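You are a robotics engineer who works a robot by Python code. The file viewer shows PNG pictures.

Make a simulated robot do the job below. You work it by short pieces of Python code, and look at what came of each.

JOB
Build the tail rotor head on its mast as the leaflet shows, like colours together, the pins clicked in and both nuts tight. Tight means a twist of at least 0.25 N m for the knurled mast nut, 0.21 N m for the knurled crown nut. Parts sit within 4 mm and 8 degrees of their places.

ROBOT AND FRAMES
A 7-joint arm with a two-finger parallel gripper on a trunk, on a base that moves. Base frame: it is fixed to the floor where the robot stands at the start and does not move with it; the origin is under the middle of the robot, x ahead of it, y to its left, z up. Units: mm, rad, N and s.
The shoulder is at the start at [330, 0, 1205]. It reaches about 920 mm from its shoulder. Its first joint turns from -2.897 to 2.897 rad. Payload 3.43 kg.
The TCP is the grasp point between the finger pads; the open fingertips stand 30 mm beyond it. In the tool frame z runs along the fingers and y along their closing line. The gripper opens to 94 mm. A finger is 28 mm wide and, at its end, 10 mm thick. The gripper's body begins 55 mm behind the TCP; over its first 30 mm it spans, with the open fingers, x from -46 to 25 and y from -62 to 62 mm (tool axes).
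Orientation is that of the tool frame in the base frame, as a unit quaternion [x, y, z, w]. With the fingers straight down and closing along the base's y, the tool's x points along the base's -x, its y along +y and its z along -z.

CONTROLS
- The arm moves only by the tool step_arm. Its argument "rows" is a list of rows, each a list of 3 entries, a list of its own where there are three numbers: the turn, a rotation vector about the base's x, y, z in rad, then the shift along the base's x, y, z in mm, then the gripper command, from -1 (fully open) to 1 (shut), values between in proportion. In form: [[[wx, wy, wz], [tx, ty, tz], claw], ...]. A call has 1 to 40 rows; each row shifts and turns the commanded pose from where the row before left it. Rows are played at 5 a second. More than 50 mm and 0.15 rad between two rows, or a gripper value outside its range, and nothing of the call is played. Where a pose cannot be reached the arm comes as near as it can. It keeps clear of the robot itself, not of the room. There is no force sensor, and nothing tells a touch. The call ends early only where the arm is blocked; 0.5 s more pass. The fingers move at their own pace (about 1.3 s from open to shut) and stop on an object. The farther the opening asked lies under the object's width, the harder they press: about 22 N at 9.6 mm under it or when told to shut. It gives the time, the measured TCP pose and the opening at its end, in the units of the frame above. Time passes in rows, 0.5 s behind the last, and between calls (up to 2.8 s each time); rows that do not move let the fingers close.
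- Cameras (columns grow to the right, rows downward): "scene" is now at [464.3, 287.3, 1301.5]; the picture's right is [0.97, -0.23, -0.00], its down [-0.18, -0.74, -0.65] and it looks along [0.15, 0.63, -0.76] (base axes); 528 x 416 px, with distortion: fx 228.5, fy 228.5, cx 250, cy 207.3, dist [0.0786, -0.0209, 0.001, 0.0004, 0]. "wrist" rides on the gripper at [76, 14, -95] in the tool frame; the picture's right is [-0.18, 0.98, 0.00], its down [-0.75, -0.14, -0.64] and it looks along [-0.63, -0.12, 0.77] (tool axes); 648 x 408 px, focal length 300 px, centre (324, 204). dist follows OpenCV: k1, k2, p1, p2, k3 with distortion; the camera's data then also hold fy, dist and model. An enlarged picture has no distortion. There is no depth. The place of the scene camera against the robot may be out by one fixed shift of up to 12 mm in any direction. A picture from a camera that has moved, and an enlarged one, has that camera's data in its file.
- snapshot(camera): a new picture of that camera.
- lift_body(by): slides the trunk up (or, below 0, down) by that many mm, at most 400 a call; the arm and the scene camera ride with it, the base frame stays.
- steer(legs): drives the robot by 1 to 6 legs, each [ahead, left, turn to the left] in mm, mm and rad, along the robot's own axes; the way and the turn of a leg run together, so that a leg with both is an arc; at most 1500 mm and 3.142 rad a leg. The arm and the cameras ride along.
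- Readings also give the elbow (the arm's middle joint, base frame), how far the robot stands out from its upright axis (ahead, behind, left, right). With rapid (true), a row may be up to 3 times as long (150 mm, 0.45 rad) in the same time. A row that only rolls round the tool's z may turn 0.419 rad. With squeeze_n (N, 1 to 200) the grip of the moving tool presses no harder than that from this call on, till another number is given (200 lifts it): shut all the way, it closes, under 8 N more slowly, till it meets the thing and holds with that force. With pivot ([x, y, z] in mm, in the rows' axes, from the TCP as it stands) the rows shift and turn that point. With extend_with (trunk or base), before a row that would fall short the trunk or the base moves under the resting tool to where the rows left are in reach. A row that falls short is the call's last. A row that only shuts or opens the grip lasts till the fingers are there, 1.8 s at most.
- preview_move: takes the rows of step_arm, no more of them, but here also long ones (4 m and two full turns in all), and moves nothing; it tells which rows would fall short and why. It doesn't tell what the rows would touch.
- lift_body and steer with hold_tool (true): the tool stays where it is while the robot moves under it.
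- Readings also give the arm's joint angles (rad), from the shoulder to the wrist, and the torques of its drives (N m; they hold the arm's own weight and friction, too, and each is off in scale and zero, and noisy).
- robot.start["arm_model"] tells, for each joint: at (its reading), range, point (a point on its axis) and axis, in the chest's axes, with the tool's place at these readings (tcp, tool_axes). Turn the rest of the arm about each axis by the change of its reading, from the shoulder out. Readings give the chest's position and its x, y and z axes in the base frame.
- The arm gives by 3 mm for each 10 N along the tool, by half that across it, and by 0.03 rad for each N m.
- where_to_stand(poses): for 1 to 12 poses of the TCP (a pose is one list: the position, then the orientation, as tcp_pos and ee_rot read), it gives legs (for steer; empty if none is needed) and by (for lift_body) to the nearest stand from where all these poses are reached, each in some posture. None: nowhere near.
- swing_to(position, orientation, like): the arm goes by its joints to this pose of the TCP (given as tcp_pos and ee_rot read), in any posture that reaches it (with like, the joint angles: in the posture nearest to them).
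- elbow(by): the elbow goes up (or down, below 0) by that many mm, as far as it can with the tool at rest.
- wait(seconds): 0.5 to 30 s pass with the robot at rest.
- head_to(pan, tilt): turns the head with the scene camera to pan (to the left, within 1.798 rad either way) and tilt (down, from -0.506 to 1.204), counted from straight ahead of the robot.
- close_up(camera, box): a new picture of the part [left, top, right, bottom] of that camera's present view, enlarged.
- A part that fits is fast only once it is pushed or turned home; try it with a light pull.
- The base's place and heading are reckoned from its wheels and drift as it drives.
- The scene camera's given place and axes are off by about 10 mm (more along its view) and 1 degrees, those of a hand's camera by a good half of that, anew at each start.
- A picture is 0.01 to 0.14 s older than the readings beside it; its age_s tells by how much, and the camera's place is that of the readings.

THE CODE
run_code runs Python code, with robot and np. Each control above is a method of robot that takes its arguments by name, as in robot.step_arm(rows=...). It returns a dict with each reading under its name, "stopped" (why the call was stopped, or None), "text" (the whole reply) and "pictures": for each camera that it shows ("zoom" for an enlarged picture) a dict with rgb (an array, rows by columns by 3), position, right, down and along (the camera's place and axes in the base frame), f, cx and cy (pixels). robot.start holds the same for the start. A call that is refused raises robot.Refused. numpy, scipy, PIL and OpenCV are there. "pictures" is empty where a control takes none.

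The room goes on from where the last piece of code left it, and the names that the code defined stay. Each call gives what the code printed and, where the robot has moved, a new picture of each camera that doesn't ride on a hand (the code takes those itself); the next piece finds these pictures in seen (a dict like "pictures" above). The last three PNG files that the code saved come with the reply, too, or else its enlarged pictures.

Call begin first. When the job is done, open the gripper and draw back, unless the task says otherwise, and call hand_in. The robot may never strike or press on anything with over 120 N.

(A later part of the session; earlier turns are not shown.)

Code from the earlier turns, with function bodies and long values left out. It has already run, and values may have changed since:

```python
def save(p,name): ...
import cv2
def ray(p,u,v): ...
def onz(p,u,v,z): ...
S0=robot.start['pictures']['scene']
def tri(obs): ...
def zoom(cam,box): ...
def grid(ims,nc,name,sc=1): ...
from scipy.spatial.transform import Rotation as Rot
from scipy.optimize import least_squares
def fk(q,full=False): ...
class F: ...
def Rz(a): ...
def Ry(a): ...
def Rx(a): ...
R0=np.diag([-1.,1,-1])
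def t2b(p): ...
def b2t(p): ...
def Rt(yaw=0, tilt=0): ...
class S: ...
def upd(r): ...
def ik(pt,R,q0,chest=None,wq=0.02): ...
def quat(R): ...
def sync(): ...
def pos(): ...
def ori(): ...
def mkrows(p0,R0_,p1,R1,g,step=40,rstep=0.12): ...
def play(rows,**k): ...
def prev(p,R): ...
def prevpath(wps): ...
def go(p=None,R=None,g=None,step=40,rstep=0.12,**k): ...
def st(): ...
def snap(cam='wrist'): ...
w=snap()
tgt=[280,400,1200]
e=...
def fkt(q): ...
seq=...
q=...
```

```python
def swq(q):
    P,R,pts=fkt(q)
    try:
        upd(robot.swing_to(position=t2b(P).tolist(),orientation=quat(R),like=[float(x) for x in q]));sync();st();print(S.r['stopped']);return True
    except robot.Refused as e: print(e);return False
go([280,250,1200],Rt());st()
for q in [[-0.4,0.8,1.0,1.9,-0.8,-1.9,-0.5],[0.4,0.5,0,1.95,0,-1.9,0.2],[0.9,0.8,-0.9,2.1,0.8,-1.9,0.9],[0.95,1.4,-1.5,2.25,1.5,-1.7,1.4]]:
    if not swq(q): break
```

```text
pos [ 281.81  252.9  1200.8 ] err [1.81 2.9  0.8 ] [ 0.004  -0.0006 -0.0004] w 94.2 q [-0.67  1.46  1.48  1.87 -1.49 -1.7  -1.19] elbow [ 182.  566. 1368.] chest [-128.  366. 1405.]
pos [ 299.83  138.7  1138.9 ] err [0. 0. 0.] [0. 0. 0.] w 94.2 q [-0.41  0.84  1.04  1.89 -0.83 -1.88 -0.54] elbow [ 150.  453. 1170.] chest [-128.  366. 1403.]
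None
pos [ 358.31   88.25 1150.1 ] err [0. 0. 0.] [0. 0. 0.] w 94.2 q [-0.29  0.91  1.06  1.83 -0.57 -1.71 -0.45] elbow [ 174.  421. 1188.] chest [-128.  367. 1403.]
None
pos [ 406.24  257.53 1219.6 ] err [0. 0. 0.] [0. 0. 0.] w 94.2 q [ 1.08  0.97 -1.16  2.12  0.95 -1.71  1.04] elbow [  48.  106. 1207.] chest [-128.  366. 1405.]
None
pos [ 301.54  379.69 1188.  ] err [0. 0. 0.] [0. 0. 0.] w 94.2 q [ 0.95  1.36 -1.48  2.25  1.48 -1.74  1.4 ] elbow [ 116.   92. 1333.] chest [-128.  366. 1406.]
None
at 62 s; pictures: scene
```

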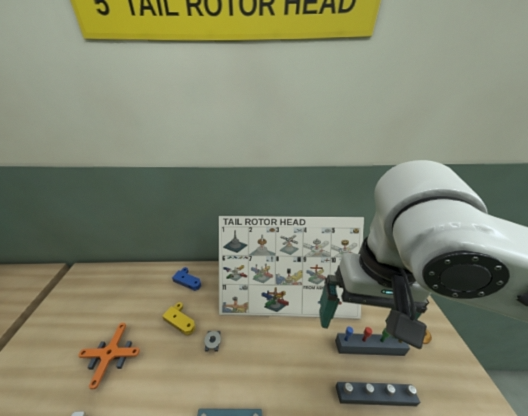

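```python
robot.head_to(pan=0,tilt=1.0)
go([200,560,1130],Rt());st()
L=[]
for i in range(10):
    if i%2: upd(robot.wait(seconds=0.5))
    else: go()
    w=snap()
    gq=cv2.cvtColor(w['rgb'],cv2.COLOR_RGB2GRAY).astype(np.float32)[:140,200:440]
    if i==0: g0=gq
    sh=cv2.phaseCorrelate(g0,gq)[0]
    print(pos().round(2),(fkt(S.q)[0]).round(2),S.r['ee_rot'],b2t(S.chest).round(1),S.r['robot x, y, heading'],b2t(w['position']).round(1),np.round(sh,2),S.tau[6])
save(w,'a.png')
```

```text
pos [ 199.37  560.9  1130.9 ] err [-0.63  0.9   0.9 ] [-0.0006 -0.004  -0.0004] w 94.2 q [ 0.52  1.34 -1.67  2.4   1.33 -1.68  1.88] elbow [ 203.  215. 1313.] chest [-129.  366. 1399.]
[ 199.59  560.93 1130.8 ] [ 198.71  561.11 1130.05] [-0.148, 0.989, 0.001, 0.002] [-129.3  366.5 1398.9] [-262.6, 503.3, 0.295] [ 123.3  576.4 1226.6] [0. 0.] 0.0
[ 199.73  560.68 1130.9 ] [ 197.86  561.27 1129.55] [-0.148, 0.989, 0.001, 0.002] [-129.3  366.5 1398.9] [-262.6, 503.4, 0.295] [ 123.4  576.1 1226.7] [ 0.09 -0.16] 0.01
[ 199.82  560.65 1130.9 ] [ 197.86  561.23 1129.55] [-0.148, 0.989, 0.001, 0.002] [-129.3  366.5 1398.9] [-262.6, 503.4, 0.295] [ 123.4  576.1 1226.7] [ 0.14 -0.26] -0.01
[ 199.82  560.65 1130.9 ] [ 198.33  560.96 1129.92] [-0.148, 0.989, 0.001, 0.002] [-129.3  366.5 1398.9] [-262.6, 503.3, 0.295] [ 123.4  576.1 1226.7] [ 0.19 -0.31] 0.03
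[ 199.82  560.65 1130.9 ] [ 198.33  560.96 1129.92] [-0.148, 0.989, 0.001, 0.002] [-129.3  366.5 1398.9] [-262.6, 503.3, 0.295] [ 123.5  576.1 1226.7] [ 0.22 -0.29] 0.06
[ 199.82  560.65 1130.9 ] [ 198.33  560.96 1129.92] [-0.148, 0.989, 0.001, 0.002] [-129.3  366.5 1398.9] [-262.6, 503.4, 0.295] [ 123.4  576.1 1226.7] [ 0.19 -0.32] 0.06
[ 199.82  560.65 1130.9 ] [ 198.33  560.96 1129.92] [-0.148, 0.989, 0.001, 0.002] [-129.3  366.5 1398.9] [-262.6, 503.4, 0.295] [ 123.4  576.1 1226.7] [ 0.19 -0.3 ] -0.04
[ 199.82  560.65 1130.9 ] [ 198.33  560.96 1129.92] [-0.148, 0.989, 0.001, 0.002] [-129.3  366.5 1398.9] [-262.6, 503.4, 0.295] [ 123.4  576.1 1226.7] [ 0.21 -0.27] 0.02
[ 199.82  560.65 1130.9 ] [ 198.33  560.96 1129.92] [-0.148, 0.989, 0.001, 0.002] [-129.3  366.5 1398.9] [-262.6, 503.4, 0.295] [ 123.4  576.1 1226.7] [ 0.18 -0.3 ] 0.0
[ 199.82  560.65 1130.9 ] [ 198.33  560.96 1129.92] [-0.148, 0.989, 0.001, 0.002] [-129.3  366.5 1398.9] [-262.6, 503.4, 0.295] [ 123.4  576.1 1226.7] [ 0.2 -0.3] 0.02
at 69 s; pictures: scene, a.png
```

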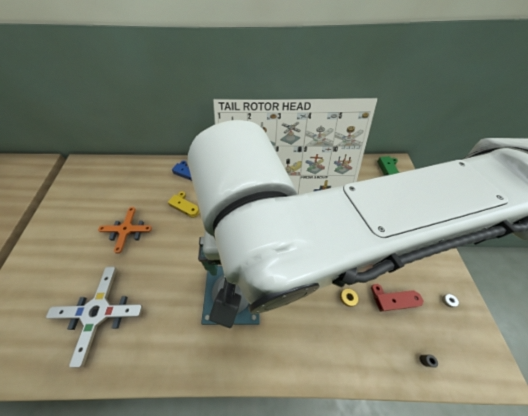

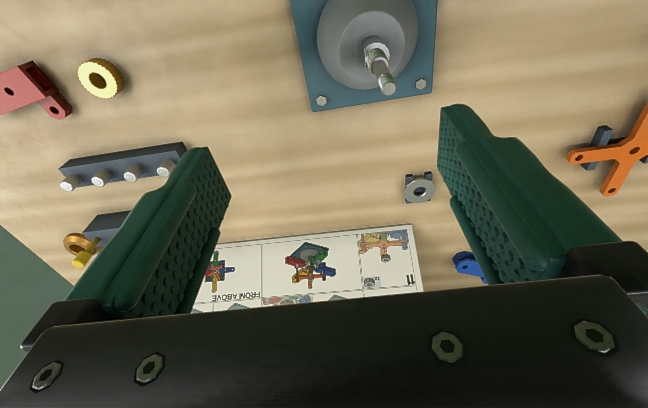

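```python
def drive(ahead,left,turn=0):
    p0=S.pb.copy()
    r=upd(robot.steer(legs=[[float(ahead),float(left),float(turn)]]))
    if r['stopped']: print('STOPPED',r['stopped'])
    upd(robot.wait(seconds=1.0));sync();st();print(S.r['robot x, y, heading'])
go([300,380,1170],Rt())
drive(-110,230)
robot.head_to(pan=-0.4,tilt=0.95)
go([130,480,1130],Rt());st()
s=snap('scene');w=snap();save(w,'a.png')
```

```text
STOPPED stopped in leg 1: the robot was blocked (the scanner: something stands in the base's way); the commanded pose is now the measured one
pos [ 287.02  413.85 1171.6 ] err [0. 0. 0.] [0. 0. 0.] w 94.2 q [ 0.94  1.43 -1.57  2.26  1.46 -1.66  1.31] elbow [ 103.  119. 1350.] chest [-142.  397. 1403.]
[-282.7, 530.1, 0.293]
pos [ 186.82  453.77 1145.5 ] err [ 56.82 -26.23  15.5 ] [-0.0037  0.0026 -0.0044] w 94.2 q [ 0.96  1.28 -1.66  2.56  1.34 -1.76  1.59] elbow [  91.  129. 1298.] chest [-142.  398. 1406.]
at 78 s; pictures: scene, a.png
```

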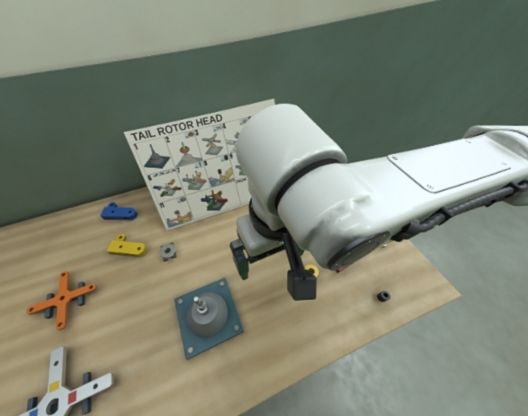

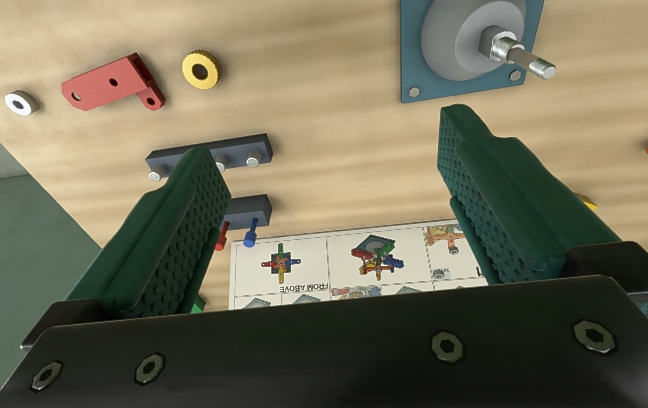

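```python
print(S.r['text'][-400:])
def play(rows,**k):
    for i in range(0,len(rows),40):
        rr=rows[i:i+40]
        r=upd(robot.step_arm(rows=rr,**k))
        for w,t,g in rr:
            S.cp=S.cp+np.array(t);S.cRb=Rot.from_rotvec(w).as_matrix()@S.cRb;S.g=g
        last=r['text'].strip().split('\n')[-1]
        if r['stopped'] or 'short' in r['text']:
            print('STOPPED',r['stopped'],'|',[l for l in r['text'].split('\n') if 'short' in l]);sync();S.ok=False;return False
    S.ok=True;return True
sync()
for bs in (300,600,800,900,1000):
  for z in (1200,1300,1400):
    ch=t2b([-135,bs,z]);q,e=ik([193,616,960],Rt(),np.array([1.5,1.3,-1.6,2.0,1.3,-1.5,1.2]),ch)
    print(bs,z,q.round(2),round(e,1),b2t(ch+S.cR@fk(q,True)[2][3]).round())
```

```text
nd (1 is at the shoulder); short by 29.0 mm and 0.0 rad)
joints allow a turn about the tool's z of: [1.396, -4.538]
trunk travel left (down, up): [-598.0, 12.0]
robot x, y, heading: [-282.7, 530.1, 0.293]
stands out: [705.0, 450.0, 321.0, 342.0]
chest position: [31.5, 625.1, 1406.5]
chest axes: [[0.9571, 0.2899, -0.0002], [-0.2899, 0.9571, 0.0], [0.0002, 0.0001, 1.0]]
head pan, tilt: [-0.4, 0.948]
300 1200 [ 0.17  1.39 -1.56  2.16  1.43 -1.68  1.98] 0.0 [ 231.  275. 1135.]
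300 1300 [ 0.19  1.15 -1.69  2.08  1.15 -1.68  1.89] 0.0 [ 203.  273. 1146.]
300 1400 [ 0.2   0.96 -1.79  1.91  0.93 -1.59  1.77] 0.0 [ 165.  274. 1181.]
600 1200 [ 1.05  1.1  -1.49  2.57  1.38 -2.01  1.45] 4.5 [  61.  329. 1034.]
600 1300 [ 1.12  1.19 -1.93  2.49  1.07 -1.67  1.4 ] 0.0 [  42.  308. 1151.]
600 1400 [ 1.17  1.05 -2.15  2.3   0.82 -1.55  1.3 ] 0.0 [  16.  325. 1198.]
800 1200 [ 1.57  1.44 -1.63  2.44  1.44 -1.64  0.86] 0.0 [ -98.  432. 1149.]
800 1300 [ 1.57  1.34 -1.91  2.35  1.17 -1.5   0.83] 0.0 [-101.  442. 1203.]
800 1400 [ 1.55  1.23 -2.13  2.18  0.96 -1.35  0.8 ] 0.0 [ -96.  457. 1259.]
900 1200 [ 1.68  1.45 -1.6   2.24  1.45 -1.62  0.55] 0.0 [-140.  530. 1153.]
900 1300 [ 1.67  1.37 -1.86  2.16  1.24 -1.45  0.53] 0.0 [-138.  537. 1216.]
900 1400 [ 1.63  1.28 -2.06  2.    1.08 -1.28  0.51] 0.0 [-125.  549. 1276.]
1000 1200 [ 1.71  1.45 -1.58  1.98  1.46 -1.61  0.26] 0.0 [-151.  630. 1156.]
1000 1300 [ 1.7   1.37 -1.79  1.91  1.31 -1.43  0.24] 0.0 [-146.  636. 1220.]
1000 1400 [ 1.65  1.28 -1.96  1.75  1.19 -1.26  0.22] 0.0 [-130.  647. 1279.]
at 78 s; pictures: none, as the robot has not moved
```

```python
go([230,150,1170],Rt());st()
drive(10,500)
robot.head_to(pan=-1.0,tilt=0.9)
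go([220,590,1130],Rt());st()
s=snap('scene');w=snap();save(w,'a.png')
```

```text
pos [ 227.27  149.03 1172.1 ] err [-2.73 -0.97  2.1 ] [0.0026 0.0037 0.0098] w 94.2 q [ 1.54  1.47 -1.6   2.2   1.48 -1.61  0.64] elbow [ -95.   30. 1369.] chest [-142.  398. 1407.]
pos [ 239.07  640.56 1172.5 ] err [0. 0. 0.] [0. 0. 0.] w 94.2 q [ 1.54  1.47 -1.6   2.2   1.48 -1.61  0.65] elbow [ -85.  518. 1371.] chest [-132.  889. 1406.]
[-421.2, 1002.0, 0.295]
pos [ 219.16  588.93 1130.1 ] err [-0.84 -1.07  0.1 ] [0.0023 0.0017 0.0016] w 94.2 q [ 1.63  1.42 -1.68  2.12  1.39 -1.56  0.5 ] elbow [-116.  521. 1347.] chest [-132.  889. 1406.]
at 86 s; pictures: scene, a.png
```

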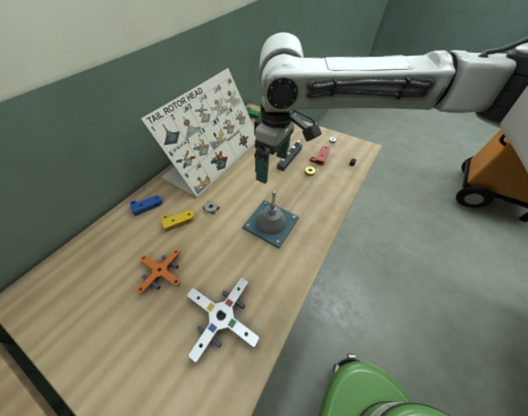

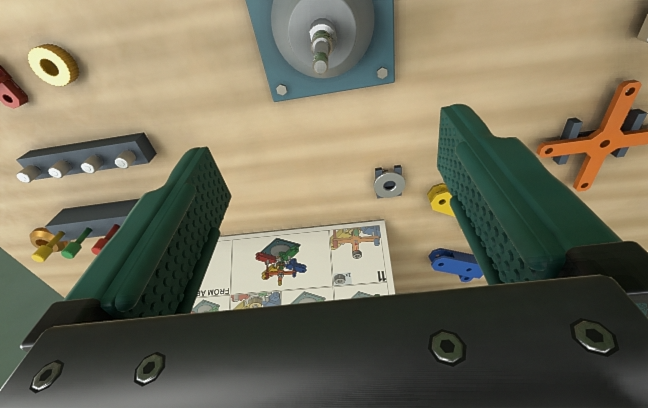

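```python
CAL={'wrist':np.zeros(7),'scene':np.zeros(7)}
def tag(p,cam):
    p['cam']=cam;p['pb']=S.pb.copy();p['Rb']=S.Rb.copy();p['Fo']=F.o.copy();p['Fpsi']=F.psi;p['q']=S.q.copy();return p
def snap(cam='wrist'):
    return tag(robot.snapshot(camera=cam)['pictures'][cam],cam)
def zoom(cam,box):
    return tag(robot.close_up(camera=cam,box=[float(x) for x in box])['pictures']['zoom'],cam)
def orth(M):
    u,s,v=np.linalg.svd(M);return u@v
def campose(p,cal=None):  # in table frame
    c=CAL[p['cam']] if cal is None else cal
    if 'Rg' not in p: p['Rg']=orth(np.c_[p['right'],p['down'],p['along']])
    Rg=p['Rg'];M=Rz(-p['Fpsi'])
    return M@(np.array(p['position'])+Rg@c[:3]-p['Fo']),M@Rg@Rot.from_rotvec(c[3:6]).as_matrix(),p['f']*(1+c[6])
def proj(p,X,cal=None):
    o,R,f=campose(p,cal);Y=(np.atleast_2d(X)-o)@R
    x=Y[:,:2]/Y[:,2:]
    if p.get('dist') is not None:
        k1,k2,p1,p2,k3=p['dist'];r2=(x**2).sum(1);a=1+k1*r2+k2*r2**2+k3*r2**3
        x=np.c_[x[:,0]*a+2*p1*x[:,0]*x[:,1]+p2*(r2+2*x[:,0]**2),x[:,1]*a+p1*(r2+2*x[:,1]**2)+2*p2*x[:,0]*x[:,1]]
    return x*f+[p['cx']-0.5,p['cy']-0.5]
def rayT(p,u,v):
    o,R,f=campose(p);u+=.5;v+=.5
    if p.get('dist') is not None:
        K=np.array([[f,0,p['cx']],[0,f,p['cy']],[0,0,1.]])
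        xy=cv2.undistortPoints(np.array([[[u,v]]],float),K,np.array(p['dist'],float))[0,0]
    else: xy=[(u-p['cx'])/f,(v-p['cy'])/f]
    d=R@np.r_[xy,1];return o,d/np.linalg.norm(d)
def onT(p,u,v,z):
    o,d=rayT(p,u,v);return o+d*(z-o[2])/d[2]
def triT(obs):
    A=np.zeros((3,3));b=np.zeros(3);R=[]
    for p,u,v in obs:
        o,d=rayT(p,u,v);M=np.eye(3)-np.outer(d,d);A+=M;b+=M@o;R.append((o,M))
    X=np.linalg.solve(A,b)
    return X.round(2),[round(float(np.linalg.norm(M@(X-o))),2) for o,M in R]
def zat(full,X,k=6):
    H,W=full['rgb'].shape[:2];u,v=proj(full,X)[0];w,h=W/k,H/k
    l=min(max(u-w/2,0),W-w);t=min(max(v-h/2,0),H-h)
    return zoom(full['cam'],[l,t,l+w,t+h])
s=snap('scene');w=snap()
print(triT([(s,274,192),(w,320,67)]))
print(onT(s,271,222,870),onT(s,221,316,880),onT(s,161,272,880),onT(s,211,208,870))
Z1=[zat(s,X)['rgb'] for X in ([190,600,940],onT(s,221,316,880),onT(s,161,272,880),onT(s,211,208,870))]
grid(Z1,2,'a.png',1.5)
zw=zat(w,onT(w,320,50,950),4);save(zw,'b.png');print(zw['rgb'].shape,zw['f'])
```

```text
(array([ 204.67,  592.71, 1009.67]), [4.21, 4.21])
[203.5895397 598.8864136 870.       ] [168.73891354 919.20165907 880.        ] [378.38797979 917.79496739 880.        ] [409.90489716 659.66088226 870.        ]
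(408, 648, 3) 1202.0
at 86 s; pictures: a.png, b.png
```

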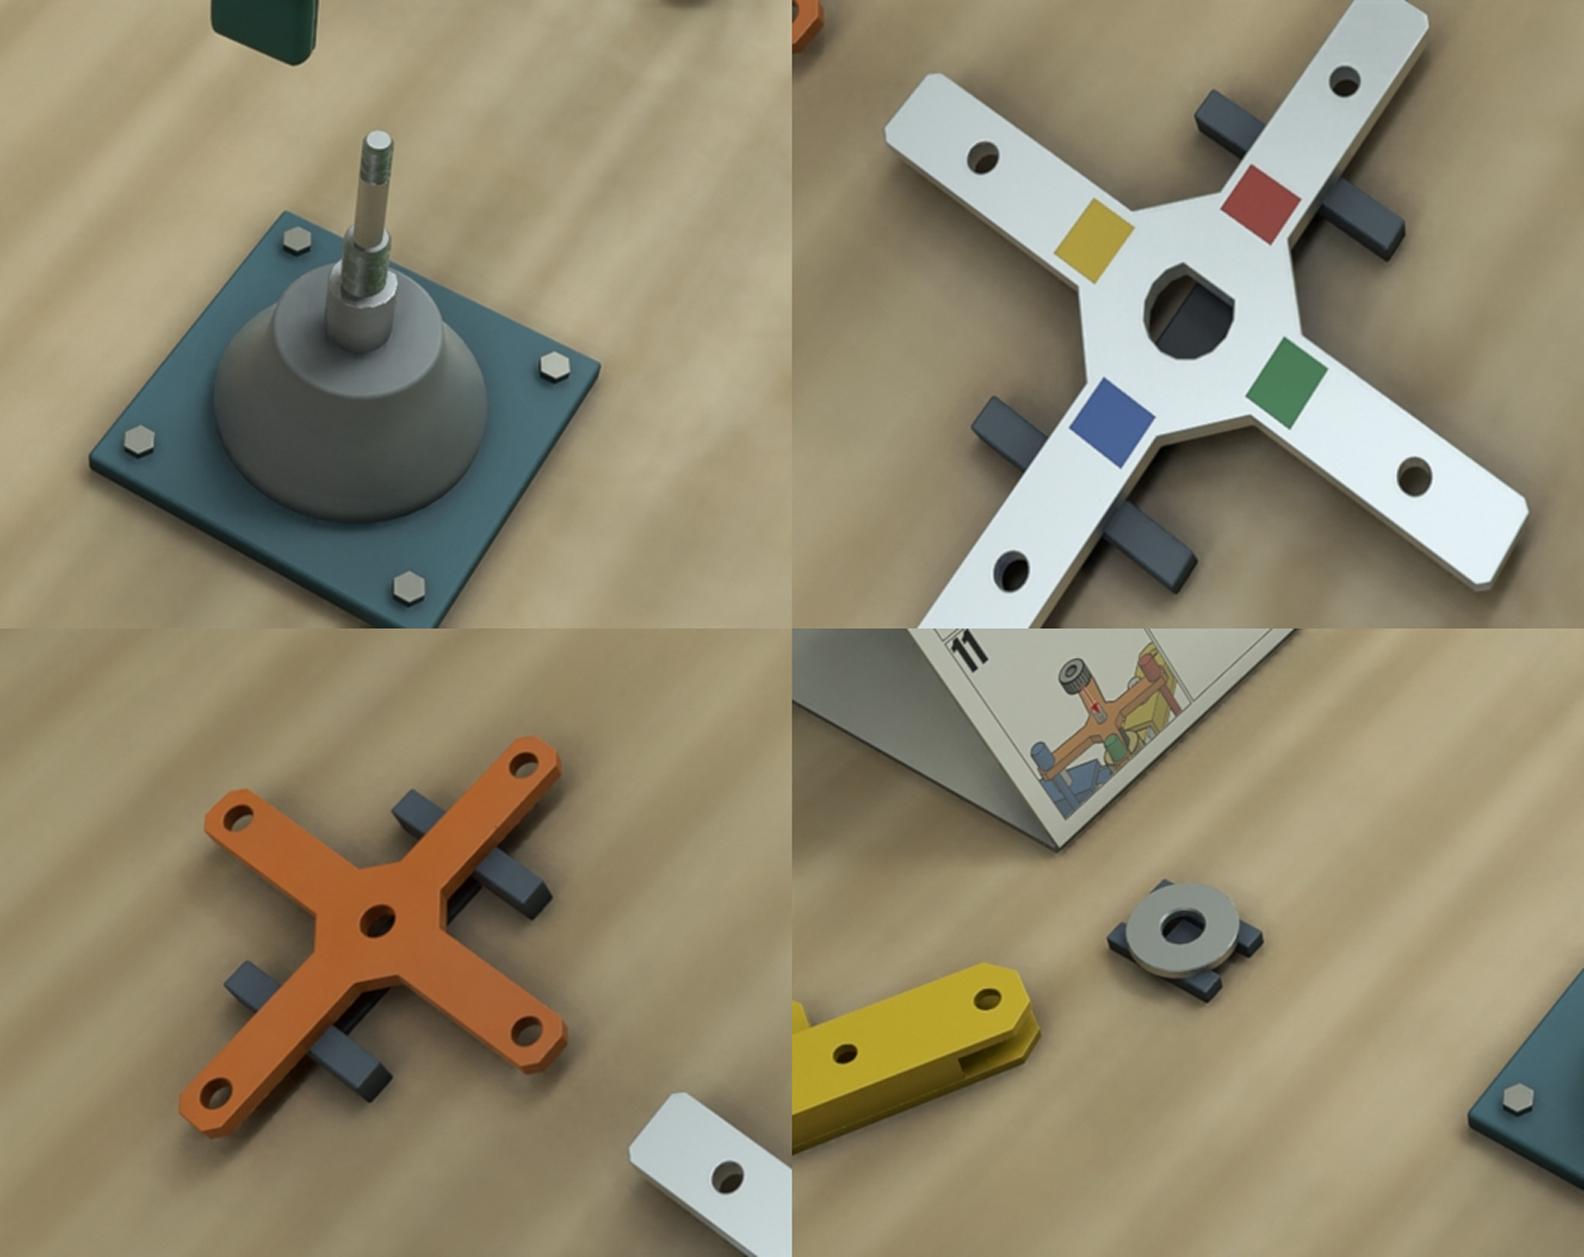

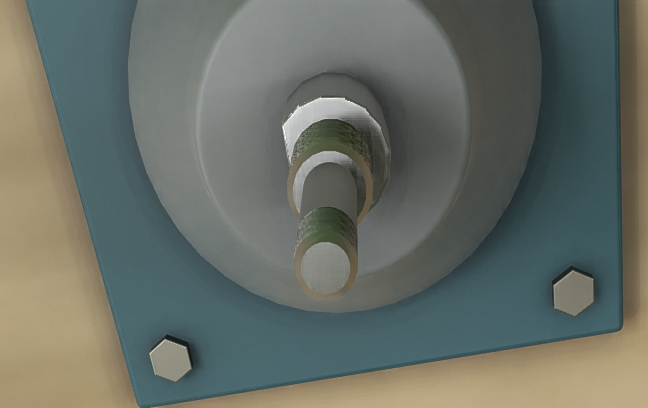

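```python
w=snap()
RM=S.Rb.T@orth(np.c_[w['right'],w['down'],w['along']]); TM=S.Rb.T@(np.array(w['position'])-S.pb); print(RM.round(4),TM)
def viewpose(X,yaw,tilt,dist,u=330,v=90,roll=0):
    R=Rz(yaw)@Ry(tilt)@Rx(roll)@R0
    d=np.array([(u-324)/300.5,(v-204)/300.5,1]);d/=np.linalg.norm(d)
    return np.array(X,float)-R@(TM+RM@d*dist),R
def settle(t=1.0): upd(robot.wait(seconds=t))
SP=np.array([378,918,880.]);MA=np.array([203,598,872.])
views=[]
plan=[(SP,0,0,230,330,90),(SP,0,0.45,220,330,150),(SP,-0.9,0,240,330,180),(SP,0.9,0.2,230,330,100),(SP,1.7,0,260,330,170),(SP,2.6,0.1,230,330,80),(SP,3.3,0,240,330,130),(SP,1.6,0.4,300,160,80),(SP,0,0.3,300,500,60)]
for X,yaw,tilt,dist,u,v in plan:
    p,R=viewpose(X,yaw,tilt,dist,u,v);q,e=ik(p,R,S.q);print(p.round(),q.round(2),round(e,1))
```

```text
[[-1.833e-01 -7.546e-01 -6.300e-01]
 [ 9.831e-01 -1.413e-01 -1.168e-01]
 [-9.000e-04 -6.408e-01  7.677e-01]] [ 76.36879771  16.07177594 -94.03555048]
[ 380.  911. 1003.] [ 0.78  1.15 -1.75  1.78  1.12 -1.5   1.05] 0.0
[392. 917. 981.] [ 0.47  1.19 -1.66  1.21  1.56 -1.68  0.77] 0.1
[344. 968. 982.] [ 0.74  0.93 -1.67  1.84  0.93 -1.65  2.  ] 0.0
[395. 930. 999.] [ 0.57  1.27 -1.81  1.59  1.29 -1.54  0.18] 0.0
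[ 382.  853. 1003.] [ 0.86  1.31 -1.89  1.78  1.24 -1.32 -0.7 ] 0.0
[ 365.  935. 1004.] [ 0.7   1.4  -2.02  1.9   1.15 -1.24 -1.27] 0.1
[ 405.  924. 1002.] [-0.44  0.59  0.39  1.42 -0.23 -1.96  3.  ] 0.2
[ 244.  998. 1020.] [ 0.5   1.31 -2.    2.13  1.16 -1.76  0.13] 0.0
[ 413.  776. 1040.] [ 0.75  1.31 -1.67  1.34  1.51 -1.66  0.61] 0.0
at 86 s; pictures: none, as the robot has not moved
```

```python
S0['cam']='scene';S0['Fo']=F.o.copy();S0['Fpsi']=F.psi
print('leaflet TL',triT([(S0,258,21),(s,141,118)]),'TR',triT([(S0,373,69),(s,228,68)]),'BL',triT([(S0,222,122),(s,197,197)]))
S.yaw=0.;S.tilt=0.;S.roll=0.
def RY(yaw,tilt=0,roll=0): return Rz(yaw)@Ry(tilt)@Rx(roll)@R0
def goy(p=None,yaw=None,tilt=None,roll=None,g=None,step=40,rstep=0.13,**k):
    a0=np.array([S.yaw,S.tilt,S.roll]);a1=np.array([S.yaw if yaw is None else yaw,S.tilt if tilt is None else tilt,S.roll if roll is None else roll])
    p0=S.cp.copy();p1=p0 if p is None else t2b(p)
    n=max(1,int(np.ceil(max(np.linalg.norm(p1-p0)/step,np.abs(a1-a0).sum()/rstep))))
    rows=[];Rp=S.cRb
    for i in range(1,n+1):
        R=Rz(F.psi)@RY(*(a0+(a1-a0)*i/n))
        rows.append([Rot.from_matrix(R@Rp.T).as_rotvec().tolist(),((p1-p0)/n).tolist(),float(S.g if g is None else g)]);Rp=R
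    ok=play(rows,**k)
    if ok: S.yaw,S.tilt,S.roll=a1
    else:
        e=Rot.from_matrix(ori()@R0).as_euler('ZYX');y=e[0]+2*np.pi*np.round(((a0[0]+a1[0])/2-e[0])/(2*np.pi));S.yaw,S.tilt,S.roll=y,e[1],e[2]
    return ok
goy([380,911,1130],0)
for X,yaw,tilt,dist,u,v in [plan[i] for i in (2,0,1,3,4,5)]+[(SP,1.6,0.4,280,200,80)]:
    p,R=viewpose(X,yaw,tilt,dist,u,v)
    if not goy(p,yaw,tilt): break
    settle(1.5);st();w=snap();views.append(('sp',w,zat(w,X,2.2)))
grid([v[2]['rgb'] for v in views],3,'a.png')
```

```text
leaflet TL (array([ 618.84,  654.2 , 1132.2 ]), [3.73, 3.73]) TR (array([ 610.85,  242.45, 1134.14]), [2.35, 2.35]) BL (array([476.83, 650.22, 873.81]), [3.92, 3.92])
pos [343.08 967.85 980.3 ] err [-0.64 -0.55 -1.54] [0.0056 0.001  0.0014] w 94.2 q [ 0.74  1.05 -1.77  1.86  1.02 -1.54  2.07] elbow [ 128.  706. 1214.] chest [-133.  890. 1406.]
pos [ 379.05  911.53 1001.6 ] err [-0.63  0.24 -1.7 ] [ 0.     -0.     -0.0004] w 94.2 q [ 0.77  1.24 -1.83  1.79  1.18 -1.4   1.09] elbow [ 141.  672. 1277.] chest [-131.  888. 1406.]
pos [390.53 917.95 981.4 ] err [-1.37  0.48  0.29] [ 0.002   0.0004 -0.0014] w 94.2 q [ 0.48  1.23 -1.72  1.23  1.61 -1.64  0.77] elbow [ 194.  761. 1275.] chest [-133.  890. 1404.]
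pos [393.11 930.44 998.3 ] err [-1.41  0.6  -1.19] [ 0.0053  0.0048 -0.0005] w 94.2 q [ 0.56  1.3  -1.85  1.58  1.33 -1.5   0.18] elbow [ 186.  729. 1298.] chest [-132.  889. 1408.]
pos [ 380.05  852.02 1002.8 ] err [-1.5  -0.63 -0.19] [-0.0005 -0.0056 -0.0019] w 94.2 q [ 0.84  1.37 -1.95  1.78  1.28 -1.25 -0.68] elbow [ 131.  643. 1320.] chest [-133.  889. 1406.]
pos [ 364.44  934.84 1002.4 ] err [-0.16 -0.34 -1.56] [-0.0021  0.0044 -0.0031] w 94.2 q [ 0.68  1.44 -2.06  1.89  1.17 -1.19 -1.26] elbow [ 171.  682. 1340.] chest [-131.  890. 1409.]
pos [ 279.36  990.63 1015.7 ] err [-0.27 -1.36 -0.82] [-0.0012  0.0002  0.0024] w 94.2 q [ 0.5   1.3  -1.97  2.02  1.15 -1.74  0.02] elbow [ 193.  750. 1293.] chest [-132.  889. 1407.]
at 113 s; pictures: scene, a.png
```

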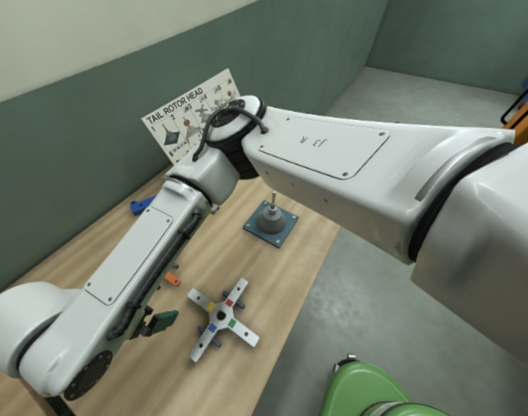

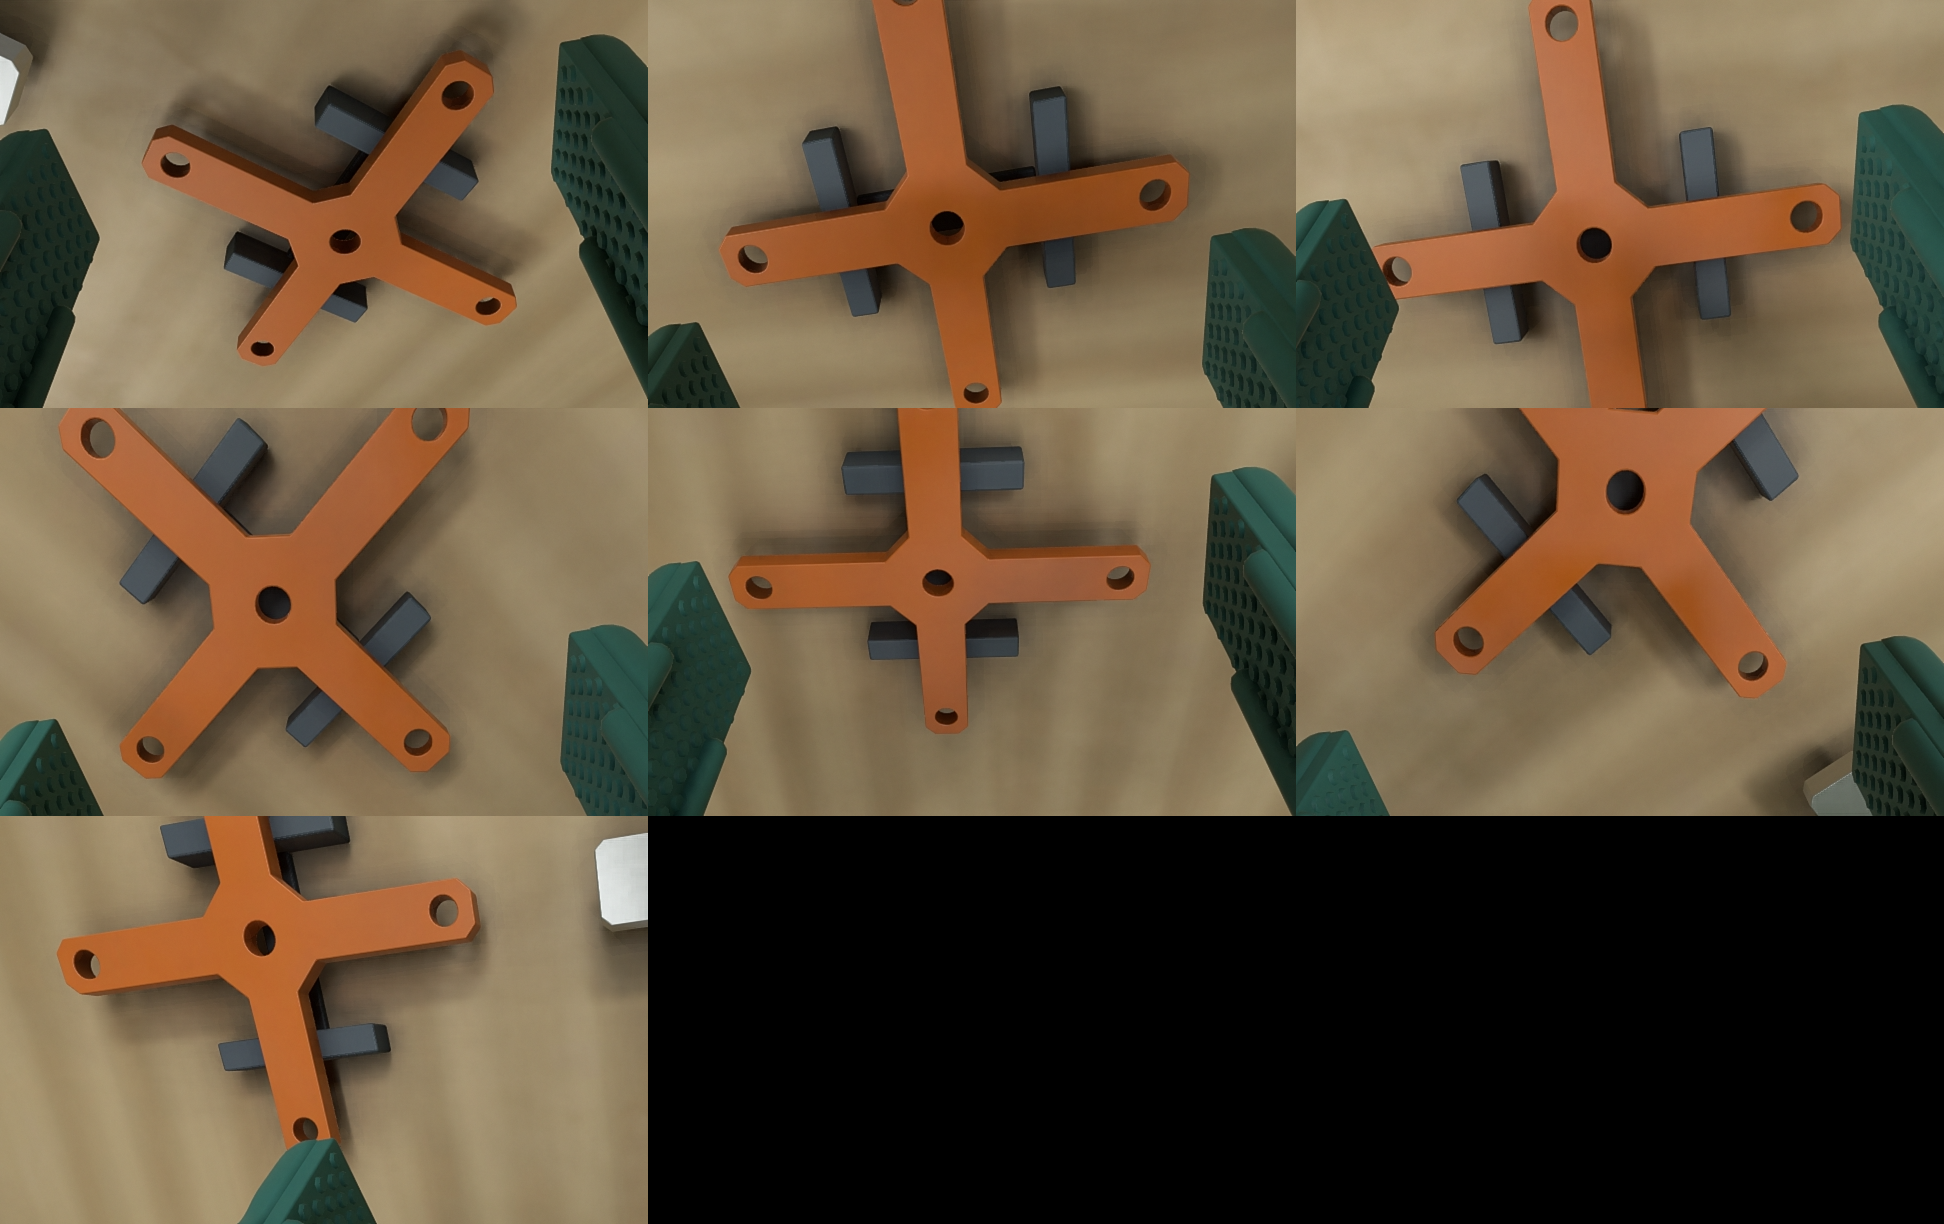

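```python
goy([300,850,1130],0.8,0)
MT=np.array([203,598,915.])
for yaw,tilt,dist,u,v in [(-1.4,0,300,330,170),(-0.6,0,290,330,130),(0,0,290,330,170),(0.7,0.3,300,330,130),(1.5,0,300,330,170),(2.3,0,290,330,120),(3.1,0,300,330,170)]:
    p,R=viewpose(MT,yaw,tilt,dist,u,v)
    p[2]=max(p[2],1062);print(p.round())
    if not goy(p,yaw,tilt): break
    settle(1.5);st();w=snap();views.append(('mast',w,zat(w,MT+[0,0,15],2.0)))
grid([v[2]['rgb'] for v in views[7:]],3,'a.png')
```

```text
[ 196.  685. 1071.]
pos [ 195.31  682.74 1070.  ] err [-0.9  -2.42 -1.38] [-0.0017 -0.0041  0.0069] w 94.2 q [ 1.65  1.16 -1.79  2.32  1.12 -1.69  2.08] elbow [-124.  549. 1253.] chest [-132.  889. 1406.]
[ 163.  627. 1082.]
pos [ 161.31  625.39 1080.4 ] err [-1.5  -1.91 -1.13] [-0.0009 -0.0018 -0.0008] w 94.2 q [ 1.77  1.33 -1.84  2.31  1.21 -1.54  1.18] elbow [-170.  528. 1312.] chest [-133.  889. 1407.]
[ 121.  605. 1063.]
pos [ 120.19  602.85 1061.1 ] err [-1.21 -2.47 -1.94] [ 0.0037 -0.0026  0.0035] w 94.2 q [ 1.88  1.4  -1.95  2.33  1.18 -1.42  0.5 ] elbow [-211.  532. 1330.] chest [-133.  889. 1407.]
[ 202.  600. 1099.]
pos [ 198.54  598.08 1097.3 ] err [-3.28 -1.67 -1.35] [0.0006 0.0018 0.0001] w 94.2 q [ 1.48  1.57 -1.91  2.12  1.38 -1.58 -0.04] elbow [ -63.  523. 1393.] chest [-132.  888. 1403.]
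[ 189.  512. 1071.]
pos [ 187.94  509.28 1071.1 ] err [-0.8  -2.47 -0.28] [0.0033 0.0023 0.0015] w 94.2 q [ 1.68  1.56 -1.92  1.96  1.43 -1.26 -1.21] elbow [-137.  518. 1381.] chest [-132.  889. 1400.]
[ 231.  567. 1085.]
pos [ 228.74  563.19 1084.7 ] err [-2.01 -3.71 -0.66] [-0.0012  0.0055 -0.0007] w 94.2 q [ 1.56  1.58 -1.91  2.    1.43 -1.26 -1.84] elbow [ -94.  515. 1397.] chest [-134.  889. 1406.]
[ 290.  586. 1071.]
pos [ 287.26  585.2  1069.3 ] err [-2.37 -1.06 -2.08] [-0.0016  0.0023  0.0027] w 94.2 q [ 1.39  1.54 -1.93  1.85  1.44 -1.23 -2.62] elbow [ -32.  530. 1391.] chest [-133.  888. 1414.]
at 140 s; pictures: scene, a.png
```

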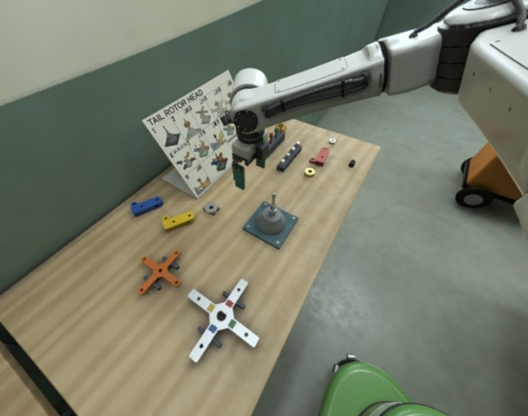

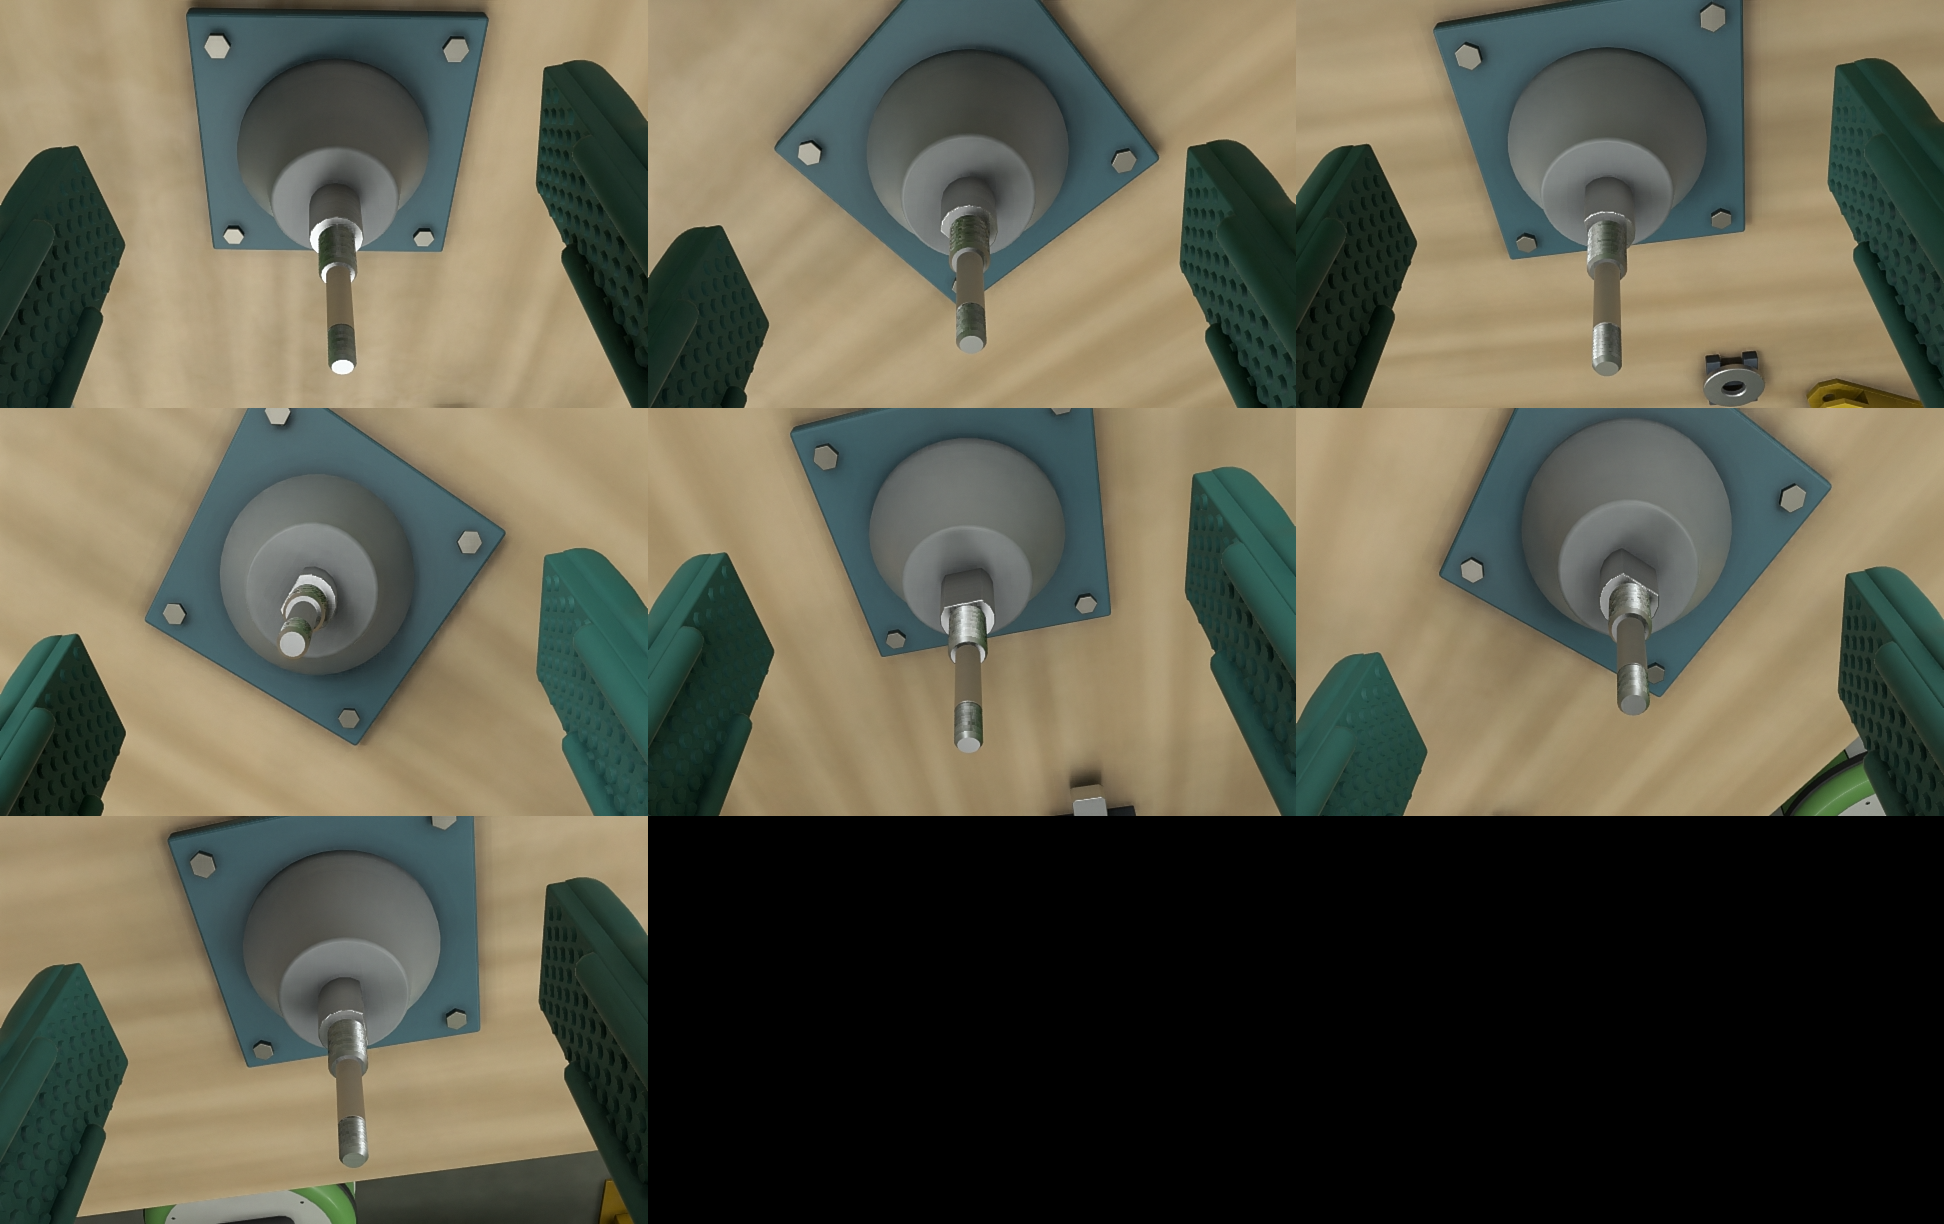

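```python
pts=[[(345,241),(457,94),(487,305),(262,348),(175,164)],[(299,227),(507,194),(327,392),(104,258)],[(298,244),(510,216),(265,22)],[(273,196),(98,30),(150,340),(418,333)],[(290,174),(111,179),(472,169),(298,308)],[(329,83),(172,232),(456,257)],[(260,121),(87,148),(444,94),(305,313)],
[(217,46),(456,49),(234,235),(423,237),(342,367)],[(161,153),(476,160),(323,343)],[(172,57),(417,17),(230,243),(425,218),(310,368)],[(174,206),(470,134),(349,310),(292,235)],[(177,49),(248,231),(438,196),(320,336)],[(176,163),(497,90),(337,297)],[(203,49),(263,234),(457,204),(353,344)]]
P3=[];obs=[]
for vi,(v,pp) in enumerate(zip(views,pts)):
    for k,(u,vv) in enumerate(pp):
        z=885 if vi<7 else (1008 if k==len(pp)-1 else 878)
        X=onT(v[2],u,vv,z)
        d=[np.linalg.norm(X-Y) for Y in P3]
        if d and min(d)<28: j=int(np.argmin(d))
        else: P3.append(X);j=len(P3)-1
        obs.append((vi,j,u,vv))
P3=np.array(P3);print(P3.round())
def res(x):
    c=x[:7];P=x[7:].reshape(-1,3)
    return np.concatenate([proj(views[vi][2],P[j],c)[0]-[u,v] for vi,j,u,v in obs]+[[c[6]*100]])
sol=least_squares(res,np.r_[np.zeros(7),P3.ravel()],x_scale='jac')
print(sol.x[:7].round(4));print(sol.x[7:].reshape(-1,3).round(2));rr=sol.fun[:-1].reshape(-1,2);print(rr.std())
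for vi in range(14): print(vi,np.array([r for r,o in zip(rr,obs) if o[0]==vi]).mean(0).round(1))
CAL['wrist']=sol.x[:7].copy();P3=sol.x[7:].reshape(-1,3)
```

```text
[[ 391.  910.  885.]
 [ 392.  977.  885.]
 [ 458.  909.  885.]
 [ 389.  844.  885.]
 [ 323.  912.  885.]
 [ 152.  654.  878.]
 [ 267.  652.  878.]
 [ 150.  540.  878.]
 [ 264.  537.  878.]
 [ 208.  574. 1008.]
 [ 208.  604. 1008.]]
[ 1.25740e+00 -1.46240e+00  1.10282e+01 -8.90000e-03 -8.30000e-03
 -4.70000e-03  2.23000e-02]
[[ 391.11  906.58  882.12]
 [ 392.55  970.56  882.01]
 [ 454.75  905.06  882.27]
 [ 389.24  843.41  883.31]
 [ 327.25  907.97  881.87]
 [ 151.9   646.5   877.63]
 [ 261.55  644.07  877.6 ]
 [ 149.61  536.51  877.79]
 [ 259.15  534.    877.63]
 [ 205.41  589.91 1018.57]
 [ 205.55  590.04 1019.03]]
1.112109022349814
0 [0.6 0.5]
1 [ 1.5 -0.1]
2 [ 0.2 -0.7]
3 [-1.5 -1.9]
4 [0.1 1. ]
5 [ 0.4 -1. ]
6 [0.7 1. ]
7 [-1.6  0.4]
8 [-0.6  1.1]
9 [ 0.8 -0.7]
10 [-0.3  1.2]
11 [-0.8 -0.3]
12 [0.8 0.3]
13 [-0.5 -0.8]
at 140 s; pictures: none, as the robot has not moved
```

```python
from scipy.ndimage import map_coordinates,gaussian_filter,gaussian_filter1d
def circ(c,r,n=24,a0=0,a1=2*np.pi,R=None):
    a=a0+(np.arange(n)+.5)/n*(a1-a0);P=np.c_[np.cos(a),np.sin(a),0*a];T=np.c_[-np.sin(a),np.cos(a),0*a]
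    if R is not None: P=P@R.T;T=T@R.T
    return np.c_[np.array(c)+r*P,T]
def seg(p,q,n=6):
    p=np.array(p,float);q=np.array(q,float);t=(np.arange(n)+.5)/n
    return np.c_[p+t[:,None]*(q-p),np.tile((q-p)/np.linalg.norm(q-p),(n,1))]
def poly(P,n=3):
    return np.vstack([seg(P[i],P[(i+1)%len(P)],n) for i in range(len(P))])
def xf(C,R,t): return np.c_[C[:,:3]@R.T+t,C[:,3:]@R.T]
def fimg(p):
    if 'fi' not in p: p['fi']=gaussian_filter(np.asarray(p['rgb']).astype(np.float32),(0.6,0.6,0))
    return p['fi']
def findedges(p,uv,nrm,rng,thr=3):
    I=fimg(p);H,W=I.shape[:2];s=np.arange(-rng-1,rng+1.01,0.25)
    tg=np.c_[-nrm[:,1],nrm[:,0]];prof=0
    for k in (-1,0,1):
        X=uv[:,None,:]+s[None,:,None]*nrm[:,None,:]+k*tg[:,None,:]
        prof=prof+np.stack([map_coordinates(I[:,:,c],[X[...,1],X[...,0]],order=1,mode='nearest') for c in range(3)],-1)/3
    g=np.sqrt((gaussian_filter1d(prof,2.5,axis=1,order=1,mode='nearest')**2).mean(-1))*4
    pk=np.zeros_like(g,bool);pk[:,1:-1]=(g[:,1:-1]>=g[:,:-2])&(g[:,1:-1]>g[:,2:])
    sc=np.where(pk&(g>thr),np.sqrt(g)*np.exp(-0.5*(s/(rng*0.8))**2),0);i=np.clip(sc.argmax(1),1,len(s)-2);n=np.arange(len(uv))
    a,b,c=g[n,i-1],g[n,i],g[n,i+1];off=s[i]+0.25*np.clip(0.5*(a-c)/(a-2*b+c-1e-9),-1,1)
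    ok=(sc.max(1)>0)&(uv[:,0]>3)&(uv[:,0]<W-4)&(uv[:,1]>3)&(uv[:,1]<H-4)
    return uv+off[:,None]*nrm,ok
def efit(pics,model,x0,rngs=(8,5,3,2),prior=None,cal=None,free=None,thr=3,verbose=True):
    # model(x,i)->Nx6 curve samples for picture i ; cal(x,i)->camera correction or None
    x=np.array(x0,float);free=np.arange(len(x)) if free is None else np.array(free)
    cf=(lambda x,i:None) if cal is None else cal
    for rng in rngs:
        D=[]
        for i,p in enumerate(pics):
            C=model(x,i);uv=proj(p,C[:,:3],cf(x,i));t=proj(p,C[:,:3]+0.05*C[:,3:],cf(x,i))-uv;t/=np.linalg.norm(t,axis=1)[:,None]+1e-12
            nrm=np.c_[-t[:,1],t[:,0]];e,ok=findedges(p,uv,nrm,rng,thr);D.append((e,nrm,ok))
        def f(y):
            xx=x.copy();xx[free]=y
            r=[(((proj(p,model(xx,i)[:,:3],cf(xx,i))-D[i][0])*D[i][1]).sum(1))[D[i][2]] for i,p in enumerate(pics)]
            return np.concatenate(r)
        def fp(y):
            r=f(y);sg=max(0.4,rng/5);r=np.sign(r)*sg*np.sqrt(np.log1p((r/sg)**2))
            if prior is None: return r
            xx=x.copy();xx[free]=y
            return np.r_[r,prior(xx)]
        so=least_squares(fp,x[free],x_scale='jac',max_nfev=25);x[free]=so.x
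    r=f(x[free]);efit.r=r;efit.inl=np.mean(np.abs(r)<1)*len(r)/sum(len(d[2]) for d in D);efit.so=so
    if verbose: print('fit n',len(r),'/',sum(len(d[2]) for d in D),'med',np.median(np.abs(r)).round(2),'inl',np.mean(np.abs(r)<1).round(2))
    return x
def overlay(p,C,cal=None,sc=1,col=(255,0,255)):
    I=np.ascontiguousarray(p['rgb']).astype(np.uint8)
    if sc!=1: I=cv2.resize(I,None,fx=sc,fy=sc,interpolation=cv2.INTER_CUBIC)
    else: I=I.copy()
    for u,v in (proj(p,C[:,:3],cal)+.5)*sc-.5:
        if abs(u)<5000 and abs(v)<5000: cv2.circle(I,(int(round(u*16)),int(round(v*16))),14,col,-1,cv2.LINE_AA,4)
    return I
def spider_model(R=63.6,rh=4.4,rc=4.6,hw=8.):
    C=[circ([0,0,0],rc,20)]
    for k in range(4):
        M=Rz(k*np.pi/2)
        C+=[circ(M@[R,0,0],rh,20),xf(seg([22,hw,0],[62,hw,0],6),M,0),xf(seg([22,-hw,0],[62,-hw,0],6),M,0)]
    return np.vstack(C)
def hexa(c,r,a): return poly([np.array(c)+r*np.array([np.cos(a+k*np.pi/3),np.sin(a+k*np.pi/3),0]) for k in range(6)],2)
def plate_model(h=55,r=6.3,a=0):
    return np.vstack([hexa([sx*h,sy*h,0],r,a) for sx in(-1,1) for sy in (-1,1)])
ims=[overlay(views[1][2],xf(spider_model(),Rz(-0.024),[391,906.7,882.1])),overlay(views[7][2],xf(plate_model(),Rz(-0.022),[205.5,590.3,877.65]))]
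grid(ims,2,'a.png',1.5)
```

```text
at 140 s; pictures: a.png
```

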